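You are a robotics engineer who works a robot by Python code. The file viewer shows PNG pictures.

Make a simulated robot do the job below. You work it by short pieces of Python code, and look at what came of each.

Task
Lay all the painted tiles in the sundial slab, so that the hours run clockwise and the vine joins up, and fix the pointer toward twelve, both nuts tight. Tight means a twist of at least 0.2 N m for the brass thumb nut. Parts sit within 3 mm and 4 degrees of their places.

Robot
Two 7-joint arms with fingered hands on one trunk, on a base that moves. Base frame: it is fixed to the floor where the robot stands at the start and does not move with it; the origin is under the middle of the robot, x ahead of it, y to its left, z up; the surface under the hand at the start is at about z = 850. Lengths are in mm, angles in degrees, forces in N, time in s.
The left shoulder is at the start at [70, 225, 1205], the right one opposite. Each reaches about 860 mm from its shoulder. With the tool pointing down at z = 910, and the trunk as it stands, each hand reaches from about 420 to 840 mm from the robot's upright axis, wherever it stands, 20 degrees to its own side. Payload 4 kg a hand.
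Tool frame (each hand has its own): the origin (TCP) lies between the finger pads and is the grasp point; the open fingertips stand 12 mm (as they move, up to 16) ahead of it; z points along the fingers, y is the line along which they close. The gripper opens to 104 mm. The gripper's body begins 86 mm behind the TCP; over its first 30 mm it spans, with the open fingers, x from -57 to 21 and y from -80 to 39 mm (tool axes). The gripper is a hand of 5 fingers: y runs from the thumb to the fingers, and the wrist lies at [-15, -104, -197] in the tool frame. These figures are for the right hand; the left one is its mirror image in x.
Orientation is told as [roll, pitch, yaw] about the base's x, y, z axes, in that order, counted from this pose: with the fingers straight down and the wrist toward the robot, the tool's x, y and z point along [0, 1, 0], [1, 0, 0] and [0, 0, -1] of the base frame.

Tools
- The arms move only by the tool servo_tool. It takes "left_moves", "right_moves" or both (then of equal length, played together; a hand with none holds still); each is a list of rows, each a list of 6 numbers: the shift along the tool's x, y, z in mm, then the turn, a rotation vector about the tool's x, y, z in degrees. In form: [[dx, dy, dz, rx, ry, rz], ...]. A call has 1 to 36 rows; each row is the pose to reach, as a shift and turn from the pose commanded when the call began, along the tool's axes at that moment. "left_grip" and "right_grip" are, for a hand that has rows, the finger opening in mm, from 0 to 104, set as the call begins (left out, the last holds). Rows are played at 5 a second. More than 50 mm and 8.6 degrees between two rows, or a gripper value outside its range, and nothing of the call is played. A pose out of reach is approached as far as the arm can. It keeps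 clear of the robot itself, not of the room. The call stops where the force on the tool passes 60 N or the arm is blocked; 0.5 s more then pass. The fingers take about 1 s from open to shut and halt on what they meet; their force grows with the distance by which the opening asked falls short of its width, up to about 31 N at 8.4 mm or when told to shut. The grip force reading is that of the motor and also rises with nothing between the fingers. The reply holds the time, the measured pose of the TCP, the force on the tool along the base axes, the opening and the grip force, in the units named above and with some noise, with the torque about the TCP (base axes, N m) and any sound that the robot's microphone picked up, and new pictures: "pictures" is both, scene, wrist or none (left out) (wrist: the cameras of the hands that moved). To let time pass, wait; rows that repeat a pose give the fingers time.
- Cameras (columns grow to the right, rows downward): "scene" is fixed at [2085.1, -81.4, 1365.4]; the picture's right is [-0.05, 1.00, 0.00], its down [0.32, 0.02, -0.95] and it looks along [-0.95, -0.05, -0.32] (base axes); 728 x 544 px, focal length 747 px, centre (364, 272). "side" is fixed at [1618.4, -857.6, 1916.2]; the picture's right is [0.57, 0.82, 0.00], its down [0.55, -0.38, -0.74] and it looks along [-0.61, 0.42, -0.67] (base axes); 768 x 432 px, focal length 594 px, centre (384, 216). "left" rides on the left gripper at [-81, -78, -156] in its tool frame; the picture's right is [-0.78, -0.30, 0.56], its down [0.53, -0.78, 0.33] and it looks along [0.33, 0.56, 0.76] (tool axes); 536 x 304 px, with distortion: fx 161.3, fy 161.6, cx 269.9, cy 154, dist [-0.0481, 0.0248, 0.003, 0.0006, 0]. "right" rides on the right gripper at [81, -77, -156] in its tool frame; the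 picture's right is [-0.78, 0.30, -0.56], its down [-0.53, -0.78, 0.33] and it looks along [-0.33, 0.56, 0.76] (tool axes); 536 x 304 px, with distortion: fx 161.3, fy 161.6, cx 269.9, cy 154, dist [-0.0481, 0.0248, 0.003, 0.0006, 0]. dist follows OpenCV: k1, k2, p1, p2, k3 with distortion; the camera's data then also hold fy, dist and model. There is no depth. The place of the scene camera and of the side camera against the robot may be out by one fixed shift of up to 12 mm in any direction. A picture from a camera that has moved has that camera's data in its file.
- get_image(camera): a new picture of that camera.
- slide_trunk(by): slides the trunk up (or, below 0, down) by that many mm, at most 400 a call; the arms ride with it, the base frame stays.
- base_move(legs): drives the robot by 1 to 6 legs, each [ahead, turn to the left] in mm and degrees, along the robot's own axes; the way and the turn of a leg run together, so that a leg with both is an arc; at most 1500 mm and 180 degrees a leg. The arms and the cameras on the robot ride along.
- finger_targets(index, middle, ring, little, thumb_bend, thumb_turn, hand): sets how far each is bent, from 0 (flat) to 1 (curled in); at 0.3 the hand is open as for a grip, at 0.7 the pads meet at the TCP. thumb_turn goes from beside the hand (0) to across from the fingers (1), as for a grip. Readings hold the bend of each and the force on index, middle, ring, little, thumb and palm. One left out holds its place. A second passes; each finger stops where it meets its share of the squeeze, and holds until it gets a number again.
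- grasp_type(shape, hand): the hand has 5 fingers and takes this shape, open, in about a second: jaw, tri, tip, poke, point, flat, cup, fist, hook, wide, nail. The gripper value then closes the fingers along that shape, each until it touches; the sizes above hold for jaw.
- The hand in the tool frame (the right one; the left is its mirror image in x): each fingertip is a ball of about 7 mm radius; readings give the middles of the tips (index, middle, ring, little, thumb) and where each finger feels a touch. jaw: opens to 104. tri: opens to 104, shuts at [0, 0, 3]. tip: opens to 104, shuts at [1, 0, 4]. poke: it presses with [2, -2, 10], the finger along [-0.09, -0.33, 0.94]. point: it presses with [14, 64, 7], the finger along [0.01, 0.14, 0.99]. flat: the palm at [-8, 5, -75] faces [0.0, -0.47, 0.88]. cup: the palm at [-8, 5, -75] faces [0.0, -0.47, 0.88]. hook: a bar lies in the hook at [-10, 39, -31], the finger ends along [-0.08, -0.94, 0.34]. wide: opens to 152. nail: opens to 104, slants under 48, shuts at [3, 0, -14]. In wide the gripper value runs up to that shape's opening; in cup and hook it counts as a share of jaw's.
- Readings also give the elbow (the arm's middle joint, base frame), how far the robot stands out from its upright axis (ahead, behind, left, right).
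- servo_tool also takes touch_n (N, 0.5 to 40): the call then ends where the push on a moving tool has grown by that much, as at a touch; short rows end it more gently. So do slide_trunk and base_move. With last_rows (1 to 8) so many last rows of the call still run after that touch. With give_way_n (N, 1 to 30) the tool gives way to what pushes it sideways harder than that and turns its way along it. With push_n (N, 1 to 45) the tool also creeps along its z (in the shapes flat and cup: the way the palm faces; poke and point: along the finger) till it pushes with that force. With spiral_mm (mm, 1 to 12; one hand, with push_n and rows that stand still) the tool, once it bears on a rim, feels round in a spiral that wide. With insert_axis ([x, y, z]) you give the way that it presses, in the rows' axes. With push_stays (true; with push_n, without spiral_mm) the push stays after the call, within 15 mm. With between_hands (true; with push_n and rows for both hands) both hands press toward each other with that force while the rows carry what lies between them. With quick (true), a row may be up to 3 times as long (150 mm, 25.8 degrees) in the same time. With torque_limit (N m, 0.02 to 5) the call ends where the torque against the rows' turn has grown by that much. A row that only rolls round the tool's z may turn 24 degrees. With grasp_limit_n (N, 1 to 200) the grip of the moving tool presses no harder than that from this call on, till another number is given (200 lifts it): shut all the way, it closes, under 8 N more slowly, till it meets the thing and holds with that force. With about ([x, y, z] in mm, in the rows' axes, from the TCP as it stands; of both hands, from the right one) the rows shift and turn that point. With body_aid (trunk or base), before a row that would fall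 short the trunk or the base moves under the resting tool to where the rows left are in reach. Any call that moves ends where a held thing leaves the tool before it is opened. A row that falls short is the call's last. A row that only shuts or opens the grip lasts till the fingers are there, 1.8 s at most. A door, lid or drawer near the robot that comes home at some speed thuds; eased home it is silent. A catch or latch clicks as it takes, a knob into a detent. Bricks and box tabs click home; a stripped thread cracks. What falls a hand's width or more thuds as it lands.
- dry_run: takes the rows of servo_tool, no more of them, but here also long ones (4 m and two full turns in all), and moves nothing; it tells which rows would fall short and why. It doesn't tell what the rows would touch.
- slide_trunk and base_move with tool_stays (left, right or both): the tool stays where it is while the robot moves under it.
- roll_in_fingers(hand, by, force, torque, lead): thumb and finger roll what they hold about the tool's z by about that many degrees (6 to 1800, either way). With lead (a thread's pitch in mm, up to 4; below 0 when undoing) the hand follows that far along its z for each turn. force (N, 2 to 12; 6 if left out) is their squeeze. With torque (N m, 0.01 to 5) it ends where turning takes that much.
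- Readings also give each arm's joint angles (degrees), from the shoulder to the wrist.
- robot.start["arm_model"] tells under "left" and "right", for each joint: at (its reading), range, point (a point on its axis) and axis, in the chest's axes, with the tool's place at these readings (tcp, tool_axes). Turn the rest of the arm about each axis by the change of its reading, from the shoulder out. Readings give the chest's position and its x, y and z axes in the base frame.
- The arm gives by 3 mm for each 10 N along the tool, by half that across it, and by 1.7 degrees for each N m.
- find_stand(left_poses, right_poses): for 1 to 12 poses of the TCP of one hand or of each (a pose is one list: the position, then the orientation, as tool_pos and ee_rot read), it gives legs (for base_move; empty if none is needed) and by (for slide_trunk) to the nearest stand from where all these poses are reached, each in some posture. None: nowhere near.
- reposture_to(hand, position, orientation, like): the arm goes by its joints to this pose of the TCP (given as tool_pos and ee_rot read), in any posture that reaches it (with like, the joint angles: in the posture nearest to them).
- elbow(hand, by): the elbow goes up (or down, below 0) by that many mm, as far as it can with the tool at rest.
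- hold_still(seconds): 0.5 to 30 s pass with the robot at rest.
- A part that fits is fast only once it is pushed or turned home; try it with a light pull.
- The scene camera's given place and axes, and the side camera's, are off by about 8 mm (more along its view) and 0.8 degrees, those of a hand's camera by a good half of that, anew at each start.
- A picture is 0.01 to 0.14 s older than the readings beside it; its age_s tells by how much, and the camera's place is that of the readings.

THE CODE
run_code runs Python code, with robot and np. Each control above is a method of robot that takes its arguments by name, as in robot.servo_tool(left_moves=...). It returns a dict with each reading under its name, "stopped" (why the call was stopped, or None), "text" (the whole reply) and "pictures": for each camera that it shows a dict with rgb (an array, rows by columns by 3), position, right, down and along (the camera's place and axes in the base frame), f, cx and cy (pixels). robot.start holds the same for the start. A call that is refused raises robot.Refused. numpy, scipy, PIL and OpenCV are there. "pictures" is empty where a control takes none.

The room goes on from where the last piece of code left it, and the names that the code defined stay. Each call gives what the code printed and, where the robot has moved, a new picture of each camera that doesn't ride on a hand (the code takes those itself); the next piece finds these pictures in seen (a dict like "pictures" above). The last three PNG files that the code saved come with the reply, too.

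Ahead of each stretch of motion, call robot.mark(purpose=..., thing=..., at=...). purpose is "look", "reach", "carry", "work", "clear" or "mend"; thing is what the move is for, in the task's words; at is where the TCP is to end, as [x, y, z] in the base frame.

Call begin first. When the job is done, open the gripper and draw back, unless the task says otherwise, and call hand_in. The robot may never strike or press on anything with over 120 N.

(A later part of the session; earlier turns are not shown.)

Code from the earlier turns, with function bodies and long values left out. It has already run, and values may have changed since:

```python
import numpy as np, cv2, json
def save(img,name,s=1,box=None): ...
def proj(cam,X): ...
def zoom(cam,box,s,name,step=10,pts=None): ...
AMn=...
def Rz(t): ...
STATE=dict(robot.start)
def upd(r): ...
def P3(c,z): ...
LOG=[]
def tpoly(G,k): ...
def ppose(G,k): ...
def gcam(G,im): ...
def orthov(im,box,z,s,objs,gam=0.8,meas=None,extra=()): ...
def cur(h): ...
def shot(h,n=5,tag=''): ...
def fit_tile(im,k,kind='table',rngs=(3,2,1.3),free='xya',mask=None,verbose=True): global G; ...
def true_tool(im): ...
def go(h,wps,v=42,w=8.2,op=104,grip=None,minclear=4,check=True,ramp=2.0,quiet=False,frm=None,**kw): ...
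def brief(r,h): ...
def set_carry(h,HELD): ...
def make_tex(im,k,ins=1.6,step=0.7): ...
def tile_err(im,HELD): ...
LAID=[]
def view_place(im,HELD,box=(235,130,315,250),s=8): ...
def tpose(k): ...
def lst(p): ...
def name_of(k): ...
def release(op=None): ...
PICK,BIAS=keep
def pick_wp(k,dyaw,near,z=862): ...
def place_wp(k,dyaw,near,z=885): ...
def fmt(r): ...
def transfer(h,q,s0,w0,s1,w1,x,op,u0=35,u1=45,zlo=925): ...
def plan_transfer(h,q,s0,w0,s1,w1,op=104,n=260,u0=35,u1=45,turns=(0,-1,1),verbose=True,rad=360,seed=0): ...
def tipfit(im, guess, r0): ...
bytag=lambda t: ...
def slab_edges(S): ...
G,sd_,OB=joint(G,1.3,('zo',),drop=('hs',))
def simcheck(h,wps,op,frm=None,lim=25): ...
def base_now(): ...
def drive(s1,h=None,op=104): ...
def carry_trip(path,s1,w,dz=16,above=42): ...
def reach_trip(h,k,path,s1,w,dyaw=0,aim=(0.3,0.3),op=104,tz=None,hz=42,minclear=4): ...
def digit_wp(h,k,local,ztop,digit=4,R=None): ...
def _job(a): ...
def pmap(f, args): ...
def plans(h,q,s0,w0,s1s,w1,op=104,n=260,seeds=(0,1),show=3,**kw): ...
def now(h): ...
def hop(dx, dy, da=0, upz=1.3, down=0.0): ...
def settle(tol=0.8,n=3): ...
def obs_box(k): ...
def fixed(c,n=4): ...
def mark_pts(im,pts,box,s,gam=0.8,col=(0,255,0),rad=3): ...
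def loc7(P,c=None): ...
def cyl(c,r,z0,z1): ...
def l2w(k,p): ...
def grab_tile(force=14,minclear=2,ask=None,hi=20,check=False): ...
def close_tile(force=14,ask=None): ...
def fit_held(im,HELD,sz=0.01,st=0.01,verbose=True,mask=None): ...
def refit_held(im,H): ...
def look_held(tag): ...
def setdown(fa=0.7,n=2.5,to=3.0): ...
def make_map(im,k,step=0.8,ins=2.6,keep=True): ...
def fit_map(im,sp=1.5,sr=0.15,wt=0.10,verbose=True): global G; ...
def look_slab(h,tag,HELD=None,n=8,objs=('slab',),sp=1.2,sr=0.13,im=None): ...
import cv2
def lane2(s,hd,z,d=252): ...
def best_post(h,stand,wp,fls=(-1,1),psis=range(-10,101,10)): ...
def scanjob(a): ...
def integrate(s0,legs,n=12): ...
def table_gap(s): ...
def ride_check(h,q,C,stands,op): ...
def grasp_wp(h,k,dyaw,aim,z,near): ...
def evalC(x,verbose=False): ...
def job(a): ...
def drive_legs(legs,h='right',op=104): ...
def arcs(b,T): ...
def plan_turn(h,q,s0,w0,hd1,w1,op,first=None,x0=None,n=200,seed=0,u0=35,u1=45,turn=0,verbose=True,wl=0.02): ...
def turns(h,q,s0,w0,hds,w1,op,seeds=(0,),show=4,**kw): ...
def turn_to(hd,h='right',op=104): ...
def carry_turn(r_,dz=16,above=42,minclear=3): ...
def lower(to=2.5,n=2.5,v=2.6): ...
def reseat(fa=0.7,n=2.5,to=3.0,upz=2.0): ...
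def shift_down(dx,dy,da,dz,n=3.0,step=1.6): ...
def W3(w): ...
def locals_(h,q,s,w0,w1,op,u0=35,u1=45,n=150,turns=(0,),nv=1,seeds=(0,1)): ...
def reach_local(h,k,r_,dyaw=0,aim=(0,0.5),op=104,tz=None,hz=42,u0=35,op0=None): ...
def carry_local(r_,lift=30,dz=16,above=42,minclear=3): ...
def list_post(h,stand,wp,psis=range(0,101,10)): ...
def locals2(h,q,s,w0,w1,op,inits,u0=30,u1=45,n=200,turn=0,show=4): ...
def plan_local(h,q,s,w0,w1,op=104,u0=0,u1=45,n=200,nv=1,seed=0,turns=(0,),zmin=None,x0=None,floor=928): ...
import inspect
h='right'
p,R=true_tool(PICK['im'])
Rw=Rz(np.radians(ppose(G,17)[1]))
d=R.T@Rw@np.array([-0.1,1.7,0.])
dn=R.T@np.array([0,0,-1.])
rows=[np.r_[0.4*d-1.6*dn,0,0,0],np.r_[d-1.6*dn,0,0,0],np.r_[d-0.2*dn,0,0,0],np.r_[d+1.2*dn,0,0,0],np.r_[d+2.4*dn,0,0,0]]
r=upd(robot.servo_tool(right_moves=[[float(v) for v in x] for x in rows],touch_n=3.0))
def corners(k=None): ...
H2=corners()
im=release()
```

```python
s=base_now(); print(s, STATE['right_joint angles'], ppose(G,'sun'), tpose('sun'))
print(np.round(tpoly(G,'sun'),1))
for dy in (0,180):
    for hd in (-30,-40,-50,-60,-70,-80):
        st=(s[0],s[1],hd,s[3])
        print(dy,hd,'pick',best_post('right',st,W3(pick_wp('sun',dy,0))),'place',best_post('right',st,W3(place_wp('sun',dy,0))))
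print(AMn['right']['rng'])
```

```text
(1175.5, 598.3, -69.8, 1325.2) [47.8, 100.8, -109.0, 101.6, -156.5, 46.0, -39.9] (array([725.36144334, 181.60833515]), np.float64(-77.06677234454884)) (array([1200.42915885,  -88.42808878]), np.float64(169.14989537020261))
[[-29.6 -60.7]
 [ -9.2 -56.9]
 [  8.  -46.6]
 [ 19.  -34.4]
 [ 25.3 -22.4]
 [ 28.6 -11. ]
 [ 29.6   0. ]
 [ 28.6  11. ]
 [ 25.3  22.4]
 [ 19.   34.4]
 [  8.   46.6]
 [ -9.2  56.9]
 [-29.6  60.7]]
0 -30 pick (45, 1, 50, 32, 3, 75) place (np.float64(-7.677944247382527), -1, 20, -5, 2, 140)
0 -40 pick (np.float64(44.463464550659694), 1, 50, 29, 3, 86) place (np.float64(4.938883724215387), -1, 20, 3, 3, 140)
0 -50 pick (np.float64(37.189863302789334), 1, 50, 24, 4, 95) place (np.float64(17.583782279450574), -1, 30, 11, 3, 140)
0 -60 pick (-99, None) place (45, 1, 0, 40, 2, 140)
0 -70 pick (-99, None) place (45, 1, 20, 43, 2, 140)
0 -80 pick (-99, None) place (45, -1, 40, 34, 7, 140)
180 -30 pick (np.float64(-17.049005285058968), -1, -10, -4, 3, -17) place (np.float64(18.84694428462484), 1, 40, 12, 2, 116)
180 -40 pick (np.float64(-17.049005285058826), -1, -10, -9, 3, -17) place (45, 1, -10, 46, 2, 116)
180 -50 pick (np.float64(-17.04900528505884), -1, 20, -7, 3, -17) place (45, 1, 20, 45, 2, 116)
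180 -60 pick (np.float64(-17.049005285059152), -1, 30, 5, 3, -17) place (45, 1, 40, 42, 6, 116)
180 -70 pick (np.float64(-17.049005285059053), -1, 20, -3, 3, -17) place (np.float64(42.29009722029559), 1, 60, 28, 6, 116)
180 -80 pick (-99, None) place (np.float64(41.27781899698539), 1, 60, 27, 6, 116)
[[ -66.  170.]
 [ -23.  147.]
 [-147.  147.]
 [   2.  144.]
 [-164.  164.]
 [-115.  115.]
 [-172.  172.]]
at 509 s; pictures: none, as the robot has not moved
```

```python
import time as _t
t0=_t.time()
RS=turns(*now('right'),[-48,-42,-36],pick_wp('sun',0,0),85,seeds=(0,1),u0=35)
print(_t.time()-t0)
```

```text
hd -36 cost 37 yaw 204->169 [785, 201, 951, 164, 840, 146, 928, 180, -42, 60, 8, 22]
    m10(J5) arm 156 table hand 27 stud2 body 240 err 1 dq 8 n 9 q [57, 80, -95, 119, -130, 97, -20]
    ride arm 138 card hand 42 stud1 -> [1149.   36.  928.]
    m14(J6) arm 64 card hand 28 card body 244 err 1 dq 9 n 7 q [58, 54, -88, 58, -106, 96, -18]
hd -36 cost 38 yaw 204->169 [729, 73, 925, 145, 839, 110, 933, 172, -17, 48, 6, 13]
    m10(J5) arm 68 card hand 38 card body 286 err 1 dq 6 n 11 q [60, 76, -93, 110, -123, 98, -20]
    ride arm 132 card hand 51 card -> [1167.    5.  933.]
    m14(J6) arm 64 card hand 37 card body 293 err 1 dq 9 n 6 q [58, 54, -88, 58, -106, 95, -18]
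hd -42 cost 46 yaw 204->169 [763, 123, 953, 151, 874, 105, 932, 161, -14, 20, 6, 11]
    m10(J5) arm 133 card hand 27 stud2 body 297 err 1 dq 7 n 11 q [60, 69, -90, 105, -115, 104, -10]
    ride arm 124 card hand 41 card -> [1139.   21.  932.]
    m11(J6) arm 66 card hand 28 card body 310 err 1 dq 9 n 6 q [60, 44, -87, 51, -110, 98, -21]
hd -42 cost 49 yaw 204->169 [774, 62, 928, 173, 837, 85, 934, 183, 14, 12, 7, 15]
    m10(J5) arm 116 card hand 34 card body 291 err 1 dq 6 n 9 q [59, 76, -91, 109, -130, 95, -31]
    ride arm 130 card hand 36 card -> [1115.  -14.  934.]
    m10(J6) arm 67 card hand 27 card body 298 err 1 dq 6 n 7 q [59, 44, -84, 51, -113, 99, -22]
22.221357345581055
at 511 s; pictures: none, as the robot has not moved
```

```python
for r_ in (RS[0],RS[2]):
    for turn in (0,-1):
        print('from',r_['s'][2],'turn',turn)
        RC=turns('right',r_['q'],r_['s'],r_['w'],[-60,-70,-80],place_wp('sun',0,0,z=892),65,seeds=(0,1),turn=turn,u0=35,u1=40,show=2)
```

```text
from -36 turn 0
hd -80 cost 27 yaw 169->283 [1207, -116, 951, 261, 1159, 11, 955, 334, 1, 9, -16, 4]
    m14(J6) arm 64 card hand 33 card body 263 err 1 dq 9 n 19 q [40, 106, -88, 115, -129, 5, -147]
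    ride arm 114 card hand 48 stud1 -> [756. 187. 955.]
    m16(J5) arm 147 table hand 32 stud1 body 267 err 1 dq 12 n 3 q [80, 101, -130, 105, -148, 6, -131]
hd -80 cost 30 yaw 169->283 [1213, -92, 956, 262, 1113, 0, 948, 336, -24, -30, -14, -6]
    m14(J6) arm 64 card hand 26 card body 291 err 1 dq 13 n 19 q [23, 109, -81, 110, -136, -9, -142]
    ride arm 93 card hand 40 card -> [715. 211. 948.]
    m15(J5) arm 148 table hand 36 stud1 body 288 err 1 dq 13 n 4 q [79, 101, -129, 105, -149, 6, -130]
from -36 turn -1
hd -80 cost 37 yaw 169->-77 [1135, 101, 926, 134, 1140, 75, 947, 17, 20, 20, -4, 2]
    m13(J6) arm 62 card hand 45 card body 269 err 1 dq 6 n 20 q [46, 106, -94, 111, -33, 29, 80]
    ride arm 96 card hand 40 stud1 -> [786. 246. 947.]
    m37(J4) arm 147 table hand 38 stud1 body 262 err 1 dq 10 n 7 q [52, 98, -107, 105, -23, -6, 108]
hd -70 cost 41 yaw 169->-77 [1156, 98, 927, 115, 1049, 72, 960, -4, 11, 17, 4, 9]
    m12(J6) arm 62 card hand 48 card body 272 err 1 dq 7 n 20 q [52, 119, -109, 113, -12, 24, 67]
    ride arm 124 card hand 53 stud1 -> [776. 232. 960.]
    m23(J3) arm 148 table hand 36 stud1 body 303 err 1 dq 8 n 6 q [80, 115, -134, 105, 3, -1, 76]
from -42 turn 0
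hd -80 cost 35 yaw 169->283 [1219, -68, 958, 254, 1093, 7, 946, 327, -16, 16, -13, -3]
    m11(J6) arm 66 card hand 26 card body 266 err 1 dq 13 n 18 q [41, 105, -90, 113, -127, 4, -150]
    ride arm 116 card hand 39 stud1 -> [747. 183. 946.]
    m16(J5) arm 147 table hand 34 stud1 body 277 err 0 dq 12 n 3 q [81, 101, -130, 105, -148, 6, -131]
hd -80 cost 37 yaw 169->283 [1196, -47, 966, 262, 1072, 7, 947, 328, 11, 5, -13, 4]
    m11(J5) arm 66 card hand 27 card body 265 err 1 dq 14 n 18 q [31, 107, -85, 112, -132, -2, -144]
    ride arm 113 card hand 40 stud1 -> [730. 196. 947.]
    m17(J5) arm 148 table hand 28 stud1 body 280 err 1 dq 11 n 3 q [80, 101, -129, 105, -147, 6, -132]
from -42 turn -1
hd -70 cost 53 yaw 169->-77 [1138, 114, 927, 101, 1052, 52, 956, -12, 48, 4, 0, 7]
    m8(J6) arm 67 card hand 47 card body 262 err 1 dq 7 n 20 q [43, 111, -96, 112, -13, 18, 77]
    ride arm 118 card hand 49 stud1 -> [810. 174. 956.]
    m24(J3) arm 148 table hand 34 stud1 body 264 err 1 dq 8 n 6 q [80, 115, -133, 105, -1, -1, 80]
hd -60 cost 55 yaw 169->-77 [1110, 117, 928, 101, 897, 93, 951, -41, 6, 7, 2, 8]
    m8(J6) arm 67 card hand 39 card body 261 err 1 dq 7 n 24 q [61, 130, -124, 110, 13, 17, 55]
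    ride arm 198 card hand 43 stud1 -> [755. 204. 951.]
    m17(J2) arm 147 table hand 35 stud1 body 325 err 1 dq 5 n 4 q [81, 129, -138, 103, 19, 5, 57]
at 511 s; pictures: none, as the robot has not moved
```

```python
h,q,s0,w0=now('right')
cands=[[735,150,932,180,850,120,935,150,0,20,6,0],[740,160,935,178,860,130,935,145,0,20,6,0],[730,140,930,185,840,110,933,165,-10,30,6,0],[740,160,935,172,860,130,935,138,0,20,6,0]]
RS2=pmap(lambda x:plan_turn(h,q,s0,w0,-38,pick_wp('sun',0,0),85,x0=np.array(x,float),n=1,seed=0),cands)
for r in RS2: print(r['txt'])
print(table_gap((s0[0],s0[1],-38)))
```

```text
hd -38 cost 62 yaw 204->169 [735, 150, 932, 180, 850, 120, 935, 150, 0, 20, 6, 0]
    m10(J5) arm 137 card hand 22 stud2 body 296 err 1 dq 7 n 8 q [60, 73, -89, 104, -110, 103, -4]
    ride arm 109 card hand 29 card -> [1151.   20.  935.]
    m12(J6) arm 65 card hand 41 card body 330 err 1 dq 7 n 6 q [59, 51, -88, 56, -107, 96, -19]
hd -38 cost 49 yaw 204->169 [740, 159, 935, 179, 860, 130, 940, 145, -6, 9, 6, 0]
    m10(J5) arm 139 card hand 24 stud2 body 287 err 1 dq 7 n 9 q [60, 73, -89, 105, -106, 104, 1]
    ride arm 113 card hand 36 card -> [1154.   34.  940.]
    m11(J6) arm 64 card hand 36 card body 325 err 1 dq 7 n 6 q [59, 51, -89, 56, -107, 96, -19]
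hd -38 cost 40 yaw 204->169 [730, 139, 930, 186, 840, 110, 938, 165, -16, 19, 6, 0]
    m10(J5) arm 154 card hand 31 stud2 body 294 err 1 dq 6 n 8 q [59, 75, -90, 108, -119, 101, -16]
    ride arm 124 card hand 39 card -> [1148.    7.  938.]
    m12(J6) arm 64 card hand 32 card body 313 err 1 dq 8 n 6 q [58, 51, -87, 56, -108, 97, -19]
hd -38 cost 63 yaw 204->169 [740, 159, 935, 173, 860, 130, 940, 138, -6, 9, 6, 0]
    m10(J5) arm 127 card hand 24 stud2 body 298 err 1 dq 7 n 9 q [60, 72, -89, 103, -102, 104, 5]
    ride arm 100 card hand 28 card -> [1154.   34.  940.]
    m11(J6) arm 64 card hand 36 card body 331 err 1 dq 7 n 6 q [60, 51, -89, 56, -106, 96, -19]
(np.float64(262.0642084914766), np.float64(297.6544934794507))
at 513 s; pictures: none, as the robot has not moved
```

```python
r_=RS2[2]; h='right'
robot.mark(purpose='reach',thing=name_of('sun'),at=lst(r_['w'][0]))
print(name_of('sun'), fmt(simcheck(h,r_['path'][0],104,lim=20)))
r=go(h,r_['path'][0],v=38,ramp=3,op=104,minclear=-3)
imA=look_slab(h,'pass17',None) if False else shot(h,4,'pass17')
turn_to(-38,h,104)
wh=grasp_wp(h,'sun',0,(0,0.5),G['zt']+10.6+42,r_['w'][1])
print(fmt(simcheck(h,r_['path'][1]+[wh],74)), cur(h)[0], wh)
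```

```text
sun tile m9(J5) arm 154 card hand 1 stud2 body 295 err 1 dq 6 n 8 q [59, 75, -90, 108, -119, 101, -16]
rows 10 clear (1.2, 'stud2', 0.0) t 516.0  | [840.7 110.6 938.1] yaw 165.1 read [839.5, 111.7, 939.7] F [0.0, -0.6, 0.4] gap 98.0 ff [0.0, 0.0, 0.0] q [  59   76  -90  109 -119  101  -16] elb [ 727  267 1272] 
ride (np.float64(124.88750865056943), 'card') (np.float64(40.33852606169512), 'card') [262. 298.]
legs [[0, 31.8]] -> [1176.5, 601.0, -38.3]  planned [1176.  598.  -38.] [265. 300.]
m12(J6) arm 64 card hand 67 cardfoot body 313 err 1 dq 8 n 4 q [61, 55, -85, 63, -108, 102, -17] [1143.21548902    6.15509383  937.46164564] (array([1200.92022035,  -88.5222089 ,  904.10364678]), np.float64(169.14989537020261), -1.0, 0)
at 520 s; pictures: scene, side
```

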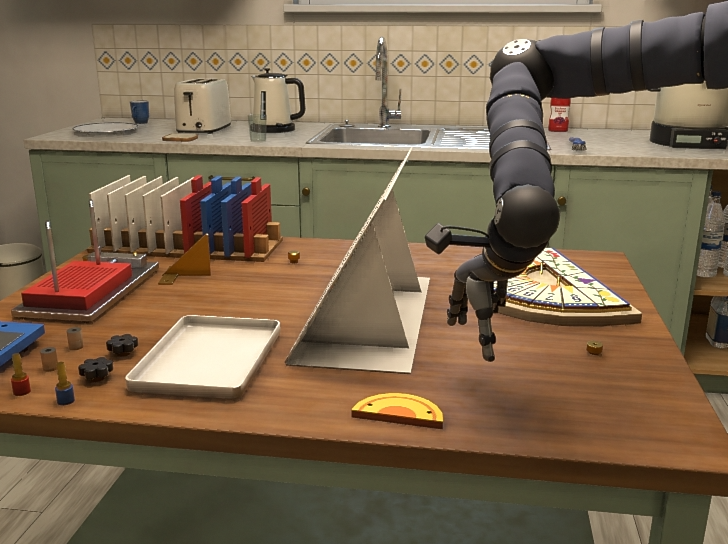

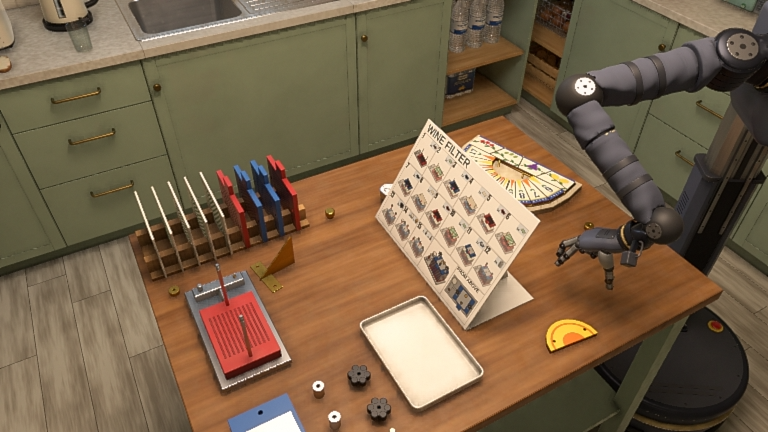

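```python
r=go(h,r_['path'][1]+[wh],v=38,ramp=2,op=74,grip=74)
im=shot(h,6,'hoversun')
cam=gcam(G,im); c,a=tpose('sun'); pw=np.array([P3(c,G['zt']+G['th'])+Rz(np.radians(a))@[v[0],v[1],0] for v in tpoly(G,'sun')])
uv=np.array([proj(cam,p) for p in pw]); print(np.round(uv))
box=(int(uv[:,0].min())-25,int(uv[:,1].min())-25,int(uv[:,0].max())+25,int(uv[:,1].max())+25)
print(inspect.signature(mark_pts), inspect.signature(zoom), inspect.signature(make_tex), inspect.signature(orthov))
save(mark_pts(im,pw,box,7),'a.png')
```

```text
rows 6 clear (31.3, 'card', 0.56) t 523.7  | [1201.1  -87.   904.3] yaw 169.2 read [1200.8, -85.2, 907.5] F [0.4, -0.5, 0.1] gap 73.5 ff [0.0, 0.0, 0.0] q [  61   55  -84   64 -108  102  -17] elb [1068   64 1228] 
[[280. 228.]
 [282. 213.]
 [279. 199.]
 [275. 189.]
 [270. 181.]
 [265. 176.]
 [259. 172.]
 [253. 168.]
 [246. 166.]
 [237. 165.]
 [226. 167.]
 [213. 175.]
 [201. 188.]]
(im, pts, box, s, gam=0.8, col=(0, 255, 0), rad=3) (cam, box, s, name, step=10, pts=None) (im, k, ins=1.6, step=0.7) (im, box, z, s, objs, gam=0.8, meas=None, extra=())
at 524 s; pictures: scene, side, a.png
```

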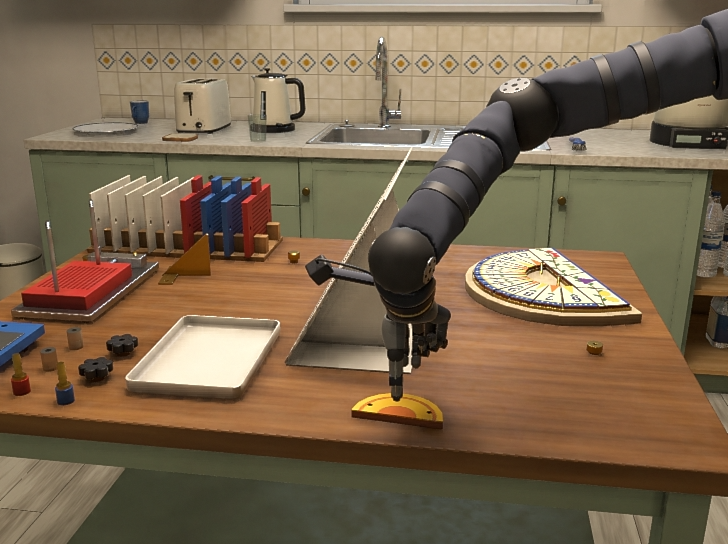

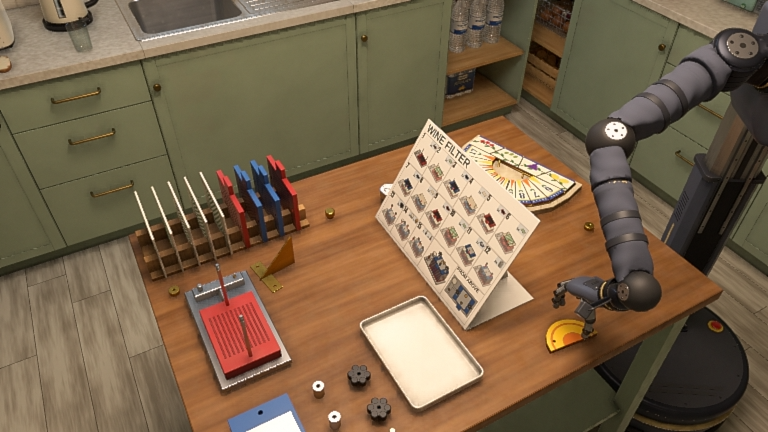

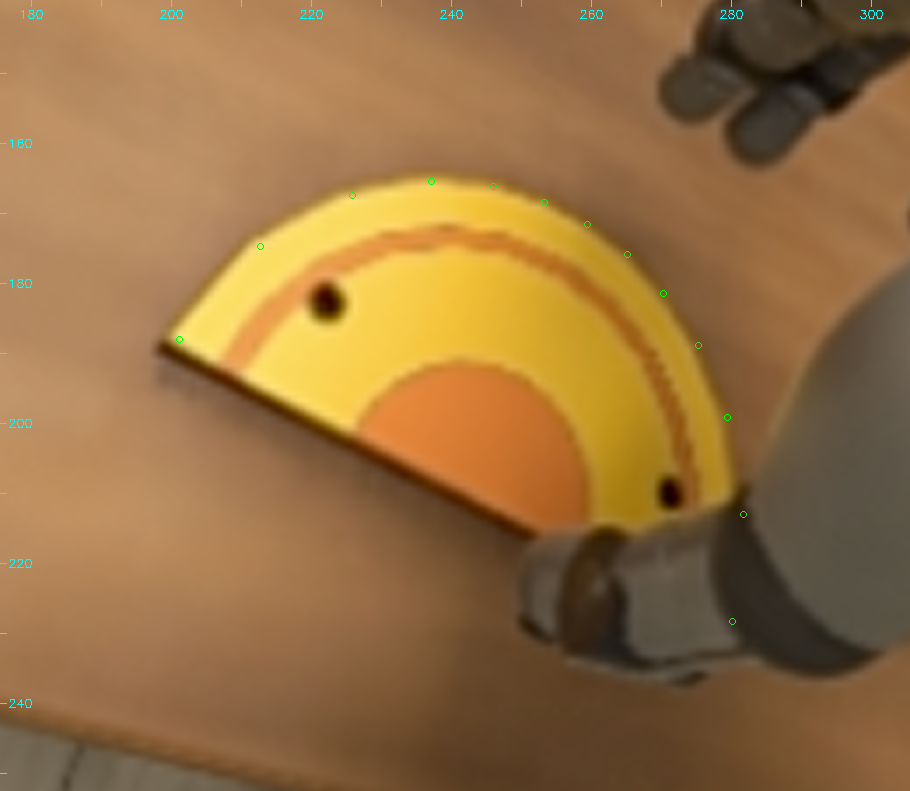

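```python
im=shot(h,8,'hoversun2'); print(im['tcp'][0], true_tool(im)[0], cur(h)[0])
M=fit_tile(im,'sun'); M=fit_tile(im,'sun')
c,a=tpose('sun'); print(c,a)
def ortho_local(im,c,a,z,xr,yr,res=0.15):
    cam=gcam(G,im); Rw=Rz(np.radians(a)); xs=np.arange(xr[1],xr[0],-res); ys=np.arange(yr[1],yr[0],-res)
    X,Y=np.meshgrid(xs,ys,indexing='ij'); Pw=P3(c,z)+np.stack([X,Y,0*X],-1).reshape(-1,3)@Rw.T
    uv=np.array(proj(cam,Pw)).reshape(X.shape+(2,)).astype(np.float32)
    return cv2.remap(im['rgbf'],uv[...,0],uv[...,1],cv2.INTER_CUBIC),X,Y
O_,X_,Y_=ortho_local(im,c,a,G['zt']+G['th'],(-40,40),(-70,70))
vis=np.clip(O_,0,255).astype(np.uint8).copy()
def lp(x,y,res=0.15): return (int(round((70-y)/res)),int(round((40-x)/res)))
pl=tpoly(G,'sun'); 
for i in range(len(pl)): cv2.line(vis,lp(*pl[i]),lp(*pl[(i+1)%len(pl)]),(0,255,0),1)
for sg in (1,-1):
    m=(np.hypot(X_+11,Y_-sg*40.5)<6.5); ch=O_[...,0]; bg=np.median(ch[(np.hypot(X_+11,Y_-sg*40.5)>6)&(np.hypot(X_+11,Y_-sg*40.5)<7.5)]); mn=ch[m].min()
    w=np.clip((bg-ch)/(bg-mn),0,1)*m; mm=(w>0.5); cx,cy=X_[mm].mean(),Y_[mm].mean(); print('hole',sg,round(cx,2),round(cy,2),'dia %.2f'%(2*np.sqrt(mm.sum()*0.15**2/np.pi)),bg,mn)
    cv2.circle(vis,lp(cx,cy),2,(0,255,255),1)
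save(vis,'a.png')
# studs in the pocket's axes
cp,ap=ppose(G,'sun')
for s_ in ((762.2,201.0),(683.4,183.4)): print(np.round(Rz(np.radians(ap))[:2,:2].T@(np.array(s_)-cp),2))
print({k:round(float(v),2) for k,v in G.items() if 'stud' in k or k in ('zf','th','zt','g','gap','play')})
print(list(G.keys()))
```

```text
[1201.12708383  -86.98024411  904.30397581] [1201.12708383  -86.98024411  904.30397581] [1201.12708383  -86.98024411  904.30397581]
table sun [(np.float64(1201.19), np.float64(0.76), np.float64(0.15)), (np.float64(-90.02), np.float64(-1.59), np.float64(0.19)), (np.float64(168.97), np.float64(-0.18), np.float64(0.27))] n 22 rms 0.07
table sun [(np.float64(1201.19), np.float64(0.0), np.float64(0.15)), (np.float64(-90.02), np.float64(-0.0), np.float64(0.19)), (np.float64(168.96), np.float64(-0.0), np.float64(0.27))] n 22 rms 0.07
[1201.19156773  -90.01898232] 168.9648342337417
hole 1 -11.25 40.22 dia 6.38 249.03558 32.37351
hole -1 -11.53 -39.77 dia 5.86 133.3172 8.794338
[-10.65  40.24]
[-11.14 -40.5 ]
{'zf': 870.2, 'zt': 851.5, 'th': 10.0, 'gap': 1.93}
['cx', 'cy', 'phi', 'zf', 'hs', 'ws', 'R1', 'R2', 'H', 'lat', 'd0i', 'd0o', 'd1i', 'd1o', 'd2i', 'd2o', 'R3', 'H3', 'zt', 'th', 'gap', 'bias', 'scenedx', 'scenedy', 'scenedz', 'scenerx', 'scenery', 'scenerz', 'sidedx', 'sidedy', 'sidedz', 'siderx', 'sidery', 'siderz', 'leftdx', 'leftdy', 'leftdz', 'leftrx', 'leftry', 'leftrz', 'rightdx', 'rightdy', 'rightdz', 'rightrx', 'rightry', 'rightrz', 'x6', 'y6', 'a6', 'x7', 'y7', 'a7', 'x8', 'y8', 'a8', 'x9', 'y9', 'a9', 'x10', 'y10', 'a10', 'x11', 'y11', 'a11', 'x12', 'y12', 'a12', 'x13', 'y13', 'a13', 'x14', 'y14', 'a14', 'x15', 'y15', 'a15', 'x16', 'y16', 'a16', 'x17', 'y17', 'a17', 'xcherry', 'ycherry', 'acherry', 'xlemon', 'ylemon', 'alemon', 'xolive', 'yolive', 'aolive',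 'xgrape', 'ygrape', 'agrape', 'cardNLx', 'cardNLy', 'cardNLz', 'cardFLx', 'cardFLy', 'cardFLz', 'cardNRx', 'cardNRy', 'cardNRz', 'cardFRx', 'cardFRy', 'cardFRz', 'tabNLx', 'tabNLy', 'tabNLz', 'cardTNx', 'cardTNy', 'cardTNz', 'ptrTipx', 'ptrTipy', 'ptrTipz', 'ptrBasex', 'ptrBasey', 'ptrBasez', 'nutAx', 'nutAy', 'nutAz', 'bwh', 'bwv', 'p6_dx', 'p6_dy', 'p6_dz', 'p6_rx', 'p6_ry', 'p6_rz', 'p7_dx', 'p7_dy', 'p7_dz', 'p7_rx', 'p7_ry', 'p7_rz', 'pL_dx', 'pL_dy', 'pL_dz', 'pL_rx', 'pL_ry', 'pL_rz', 'pR_dx', 'pR_dy', 'pR_dz', 'pR_rx', 'pR_ry', 'pR_rz', 'p0_dx', 'p0_dy', 'p0_dz', 'p0_rx', 'p0_ry', 'p0_rz', 'p1_dx', 'p1_dy', 'p1_dz', 'p1_rx', 'p1_ry', 'p1_rz', 'p8_dx', 'p8_dy', 'p8_dz', 'p8_rx', 'p8_ry', 'p8_rz', 'p9_dx', 'p9_dy', 'p9_dz', 'p9_rx', 'p9_ry', 'p9_rz', 'p10_dx', 'p10_dy', 'p10_dz', 'p10_rx', 'p10_ry', 'p10_rz', 'p14_dx', 'p14_dy', 'p14_dz', 'p14_rx', 'p14_ry', 'p14_rz', 'p15_dx', 'p15_dy', 'p15_dz', 'p15_rx', 'p15_ry', 'p15_rz', 'p16_dx', 'p16_dy', 'p16_dz', 'p16_rx', 'p16_ry', 'p16_rz', 'p21_dx', 'p21_dy', 'p21_dz', 'p21_rx', 'p21_ry', 'p21_rz', 'p22_dx', 'p22_dy', 'p22_dz', 'p22_rx', 'p22_ry', 'p22_rz', 'p23_dx', 'p23_dy', 'p23_dz', 'p23_rx', 'p23_ry', 'p23_rz', 'p26_dx', 'p26_dy', 'p26_dz', 'p26_rx', 'p26_ry', 'p26_rz', 'p27_dx', 'p27_dy', 'p27_dz', 'p27_rx', 'p27_ry', 'p27_rz', 'p28_dx', 'p28_dy', 'p28_dz', 'p28_rx', 'p28_ry', 'p28_rz', 'p29_dx', 'p29_dy', 'p29_dz', 'p29_rx', 'p29_ry', 'p29_rz', 'p30_dx', 'p30_dy', 'p30_dz', 'p30_rx', 'p30_ry', 'p30_rz', 'p11_dx', 'p11_dy', 'p11_dz', 'p11_rx', 'p11_ry', 'p11_rz', 'p17_dx', 'p17_dy', 'p17_dz', 'p17_rx', 'p17_ry', 'p17_rz', 'p24_dx', 'p24_dy', 'p24_dz', 'p24_rx', 'p24_ry', 'p24_rz', 'zo', 'p32_dx', 'p32_dy', 'p32_dz', 'p32_rx', 'p32_ry', 'p32_rz', 'p33_dx', 'p33_dy', 'p33_dz', 'p33_rx', 'p33_ry', 'p33_rz', 'p34_dx',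 'p34_dy', 'p34_dz', 'p34_rx', 'p34_ry', 'p34_rz', 'p35_dx', 'p35_dy', 'p35_dz', 'p35_rx', 'p35_ry', 'p35_rz', 'p36_dx', 'p36_dy', 'p36_dz', 'p36_rx', 'p36_ry', 'p36_rz', 'p37_dx', 'p37_dy', 'p37_dz', 'p37_rx', 'p37_ry', 'p37_rz', 'p40_dx', 'p40_dy', 'p40_dz', 'p40_rx', 'p40_ry', 'p40_rz', 'p41_dx', 'p41_dy', 'p41_dz', 'p41_rx', 'p41_ry', 'p41_rz', 'p42_dx', 'p42_dy', 'p42_dz', 'p42_rx', 'p42_ry', 'p42_rz', 'p43_dx', 'p43_dy', 'p43_dz', 'p43_rx', 'p43_ry', 'p43_rz', 'p44_dx', 'p44_dy', 'p44_dz', 'p44_rx', 'p44_ry', 'p44_rz', 'p45_dx', 'p45_dy', 'p45_dz', 'p45_rx', 'p45_ry', 'p45_rz', 'p48_dx', 'p48_dy', 'p48_dz', 'p48_rx', 'p48_ry', 'p48_rz', 'p49_dx', 'p49_dy', 'p49_dz', 'p49_rx', 'p49_ry', 'p49_rz', 'p50_dx', 'p50_dy', 'p50_dz', 'p50_rx', 'p50_ry', 'p50_rz', 'p51_dx', 'p51_dy', 'p51_dz', 'p51_rx', 'p51_ry', 'p51_rz', 'p52_dx', 'p52_dy', 'p52_dz', 'p52_rx', 'p52_ry', 'p52_rz', 'p55_dx', 'p55_dy', 'p55_dz', 'p55_rx', 'p55_ry', 'p55_rz', 'p56_dx', 'p56_dy', 'p56_dz', 'p56_rx', 'p56_ry', 'p56_rz', 'p57_dx', 'p57_dy', 'p57_dz', 'p57_rx', 'p57_ry', 'p57_rz', 'p58_dx', 'p58_dy', 'p58_dz', 'p58_rx', 'p58_ry', 'p58_rz', 'p67_dx', 'p67_dy', 'p67_dz', 'p67_rx', 'p67_ry', 'p67_rz', 'p68_dx', 'p68_dy', 'p68_dz', 'p68_rx', 'p68_ry', 'p68_rz', 'p69_dx', 'p69_dy', 'p69_dz', 'p69_rx', 'p69_ry', 'p69_rz', 'p70_dx', 'p70_dy', 'p70_dz', 'p70_rx', 'p70_ry', 'p70_rz', 'p71_dx', 'p71_dy', 'p71_dz', 'p71_rx', 'p71_ry', 'p71_rz', 'p74_dx', 'p74_dy', 'p74_dz', 'p74_rx', 'p74_ry', 'p74_rz', 'p75_dx', 'p75_dy', 'p75_dz', 'p75_rx', 'p75_ry', 'p75_rz', 'p76_dx', 'p76_dy', 'p76_dz', 'p76_rx', 'p76_ry', 'p76_rz', 'p77_dx', 'p77_dy', 'p77_dz', 'p77_rx', 'p77_ry', 'p77_rz', 'p78_dx', 'p78_dy', 'p78_dz', 'p78_rx', 'p78_ry', 'p78_rz', 'p79_dx', 'p79_dy', 'p79_dz', 'p79_rx', 'p79_ry', 'p79_rz', 'p82_dx',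 'p82_dy', 'p82_dz', 'p82_rx', 'p82_ry', 'p82_rz', 'p83_dx', 'p83_dy', 'p83_dz', 'p83_rx', 'p83_ry', 'p83_rz', 'p84_dx', 'p84_dy', 'p84_dz', 'p84_rx', 'p84_ry', 'p84_rz', 'p85_dx', 'p85_dy', 'p85_dz', 'p85_rx', 'p85_ry', 'p85_rz', 'p88_dx', 'p88_dy', 'p88_dz', 'p88_rx', 'p88_ry', 'p88_rz', 'p89_dx', 'p89_dy', 'p89_dz', 'p89_rx', 'p89_ry', 'p89_rz', 'p90_dx', 'p90_dy', 'p90_dz', 'p90_rx', 'p90_ry', 'p90_rz', 'xsun', 'ysun', 'asun', 'p93_dx', 'p93_dy', 'p93_dz', 'p93_rx', 'p93_ry', 'p93_rz', 'p94_dx', 'p94_dy', 'p94_dz', 'p94_rx', 'p94_ry', 'p94_rz', 'p95_dx', 'p95_dy', 'p95_dz', 'p95_rx', 'p95_ry', 'p95_rz', 'p96_dx', 'p96_dy', 'p96_dz', 'p96_rx', 'p96_ry', 'p96_rz', 'p97_dx', 'p97_dy', 'p97_dz', 'p97_rx', 'p97_ry', 'p97_rz', 'p100_dx', 'p100_dy', 'p100_dz', 'p100_rx', 'p100_ry', 'p100_rz', 'p101_dx', 'p101_dy', 'p101_dz', 'p101_rx', 'p101_ry', 'p101_rz', 'p102_dx', 'p102_dy', 'p102_dz', 'p102_rx', 'p102_ry', 'p102_rz', 'p105_dx', 'p105_dy', 'p105_dz', 'p105_rx', 'p105_ry', 'p105_rz', 'p106_dx', 'p106_dy', 'p106_dz', 'p106_rx', 'p106_ry', 'p106_rz', 'p107_dx', 'p107_dy', 'p107_dz', 'p107_rx', 'p107_ry', 'p107_rz', 'p110_dx', 'p110_dy', 'p110_dz', 'p110_rx', 'p110_ry', 'p110_rz', 'p111_dx', 'p111_dy', 'p111_dz', 'p111_rx', 'p111_ry', 'p111_rz', 'p112_dx', 'p112_dy', 'p112_dz', 'p112_rx', 'p112_ry', 'p112_rz', 'p113_dx', 'p113_dy', 'p113_dz', 'p113_rx', 'p113_ry', 'p113_rz', 'p114_dx', 'p114_dy', 'p114_dz', 'p114_rx', 'p114_ry', 'p114_rz']
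at 524 s; pictures: a.png
```

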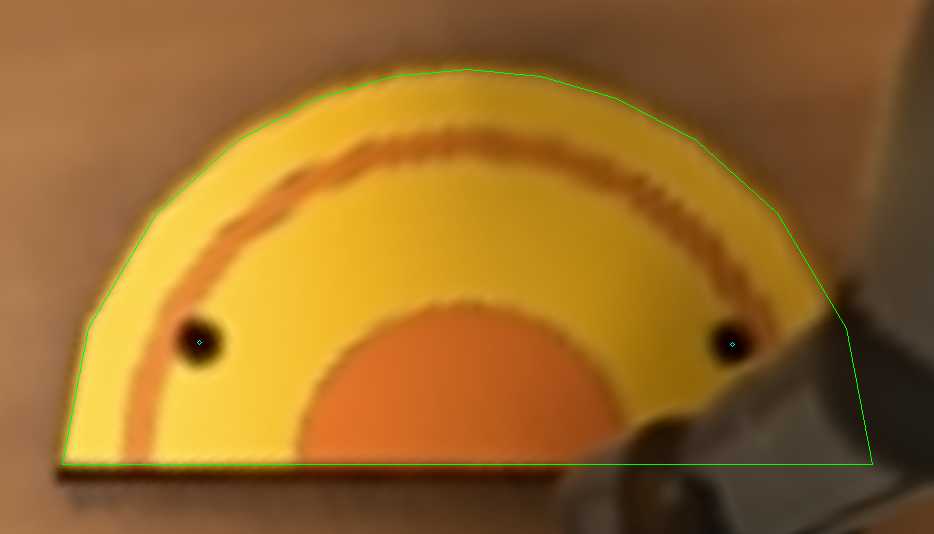

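```python
make_tex(im,'sun')
ims=[x for x in LOG if isinstance(x,dict) and x.get('hand') in('right','left') and any(x['tag'].startswith(t) for t in('rel','hoverP','pass17'))]
print([(x['tag'],x['hand'][0]) for x in ims])
cp,ap=ppose(G,'sun'); Rp=Rz(np.radians(ap)); STUD=[P3(cp,0)+Rp@[-11.2,sg*40.0,0] for sg in (1,-1)]; print(STUD)
def crop_stud(x,S,s=10,half=16):
    cam=gcam(G,x); pts=np.array([S+[0,0,z] for z in (870.2,880.2,895)]); uv=np.array(proj(cam,pts)); u,v=uv[1:].mean(0)
    if not(half<u<536-half and half<v<304-half): return None
    if x['mask'][int(v),int(u)]: return None
    t=mark_pts(x,pts,(int(u)-half,int(v)-half,int(u)+half,int(v)+half),s,rad=2); t=np.array(t); cv2.putText(t,x['tag']+' %d'%np.linalg.norm(cam['position']-pts[2]),(5,t.shape[0]-8),0,0.5,(255,0,0),1); return t
for j,S in enumerate(STUD):
    T_=[t for t in (crop_stud(x,S) for x in ims if x['tag'].startswith(('rel','pass'))) if t is not None][-10:]
    while len(T_)%5: T_.append(np.zeros_like(T_[0]))
    save(np.vstack([np.hstack(T_[i:i+5]) for i in range(0,len(T_),5)]),'ab'[j]+'.png')
```

```text
[('hoverP11', 'l'), ('rel11', 'l'), ('hoverP9', 'l'), ('rel9', 'l'), ('hoverP16', 'l'), ('rel16', 'l'), ('hoverPcherry', 'l'), ('relcherry', 'l'), ('hoverP10', 'r'), ('rel10', 'r'), ('rel10b', 'r'), ('hoverP13', 'r'), ('rel13', 'r'), ('hoverP12', 'r'), ('rel12', 'r'), ('hoverP14', 'r'), ('rel14', 'r'), ('hoverP7', 'r'), ('hoverP7b', 'r'), ('rel7', 'r'), ('hoverPlemon', 'r'), ('rellemon', 'r'), ('hoverP6', 'r'), ('hoverP6b', 'r'), ('rel6', 'r'), ('hoverP8', 'r'), ('rel8', 'r'), ('hoverPgrape', 'r'), ('relgrape', 'r'), ('hoverP15', 'r'), ('rel15', 'r'), ('hoverPolive', 'r'), ('relolive', 'r'), ('hoverP17', 'r'), ('rel17', 'r'), ('pass17', 'r')]
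[array([761.83997357, 201.47682357,   0.        ]), array([683.86944874, 183.57159368,   0.        ])]
at 524 s; pictures: a.png, b.png
```

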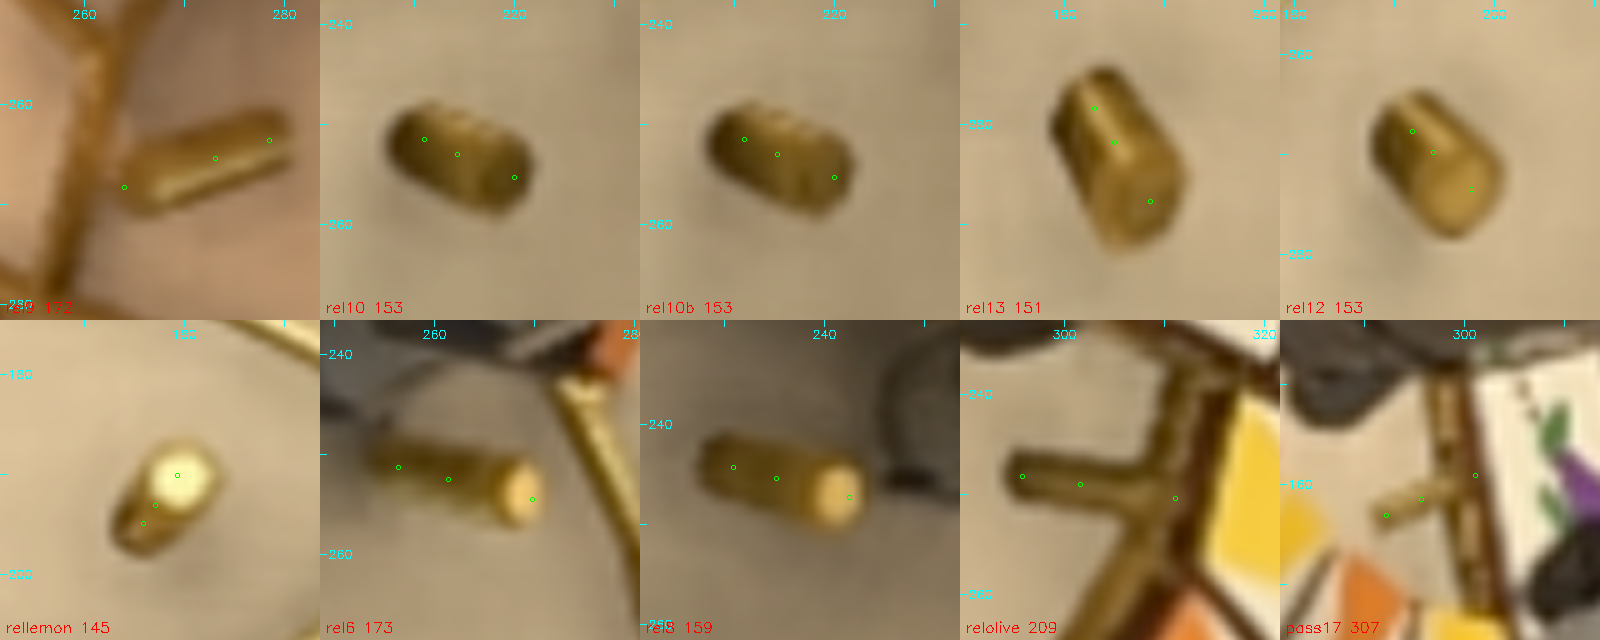

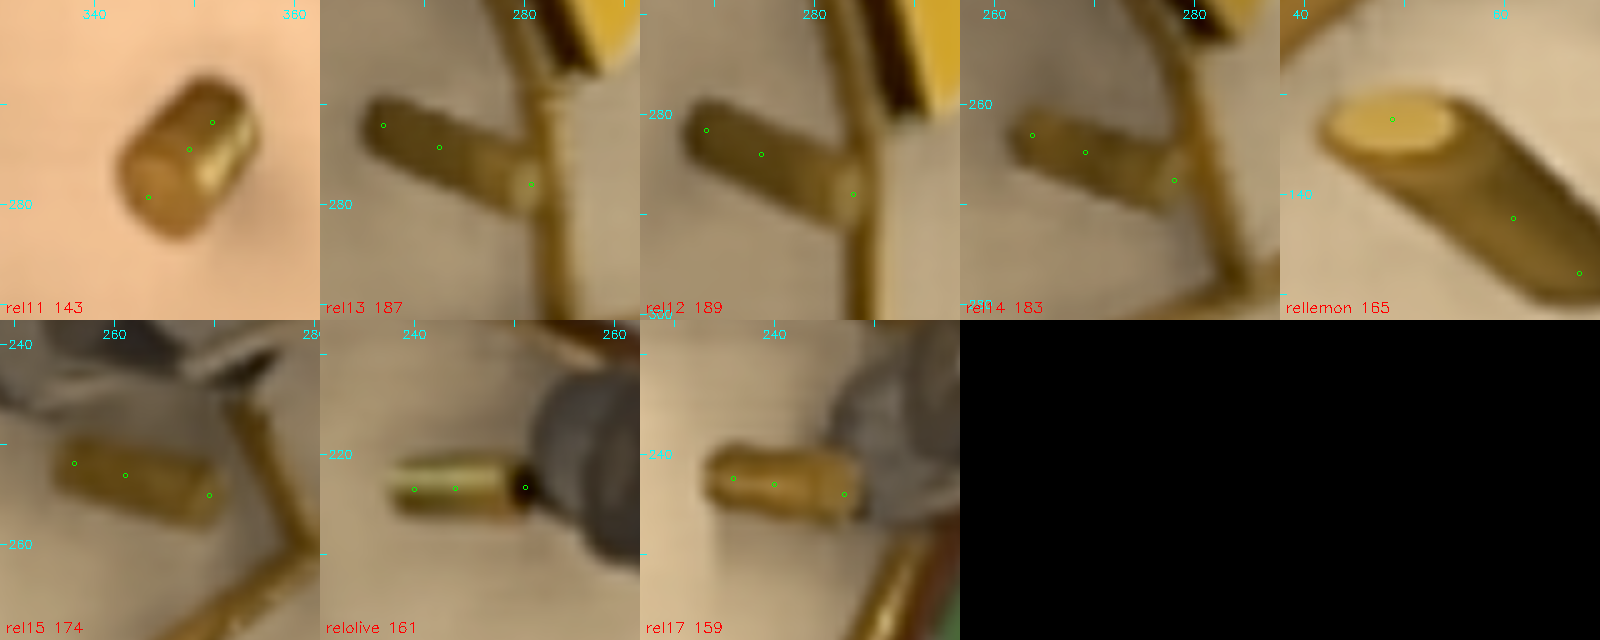

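```python
PICK.clear(); PICK.update(h='right',k='sun',dyaw=0,aim=(0,0.5),op=74,tz=10.6,im=im)
H=grab_tile(force=20,ask=48)
print(H)
save(view_place(PICK['imc'],H,(190,140,330,270),6),'b.png') if False else None
cam=gcam(G,PICK['imc']); p,R=true_tool(PICK['imc'])
pw=np.array([p+R@(H[1]+H[2]@[v[0],v[1],0]) for v in list(tpoly(G,'sun'))+[(-11.4,40),(-11.4,-40)]])
save(mark_pts(PICK['imc'],pw,(180,130,340,270),6),'a.png')
```

```text
rows 11 clear (52.1, 'card', 0.86) t 526.6 stopped in row 11 (right hand): the force on the tool changed by as much as was asked; the | [1202.9  -91.7  860.7] yaw 168.8 read [1200.3, -91.8, 860.8] F [0.5, -0.6, 0.3] gap 73.7 ff [0.0, 0.1, 0.4] q [  58   50  -85   54 -109   97  -20] elb [1094   72 1205] 
t 528.1  | [1203.1  -91.5  861.2] yaw 168.8 read [1200.5, -91.6, 861.3] F [-0.3, 0.7, 2.5] gap 50.7 ff [8.1, 8.7, 18.4] q [  58   50  -85   54 -109   97  -20] elb [1094   72 1205] 
[[9.0, 26.7, 3.9], [-8.1, 27.7, 4.1], None, None, [0.0, -31.8, 4.4]]
z by pose -0.28 held fit closedsun dx dy dz da dpitch droll [-3.17 -1.79  0.    0.36 -0.   -0.  ] ncc 0.962 n 5769
held fit closedsun dx dy dz da dpitch droll [-0.15  0.09  0.31 -0.02 -0.   -0.  ] ncc 0.965 n 5599
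in tool [-2.79 -1.15  0.07]
('sun', array([-2.79089445, -1.14524181,  0.06589587]), array([[ 0.00908187,  0.99995683, -0.00196327],
       [ 0.99983546, -0.0090499 ,  0.01572093],
       [ 0.01570248, -0.00210572, -0.99987449]]))
at 528 s; pictures: scene, side, a.png
```

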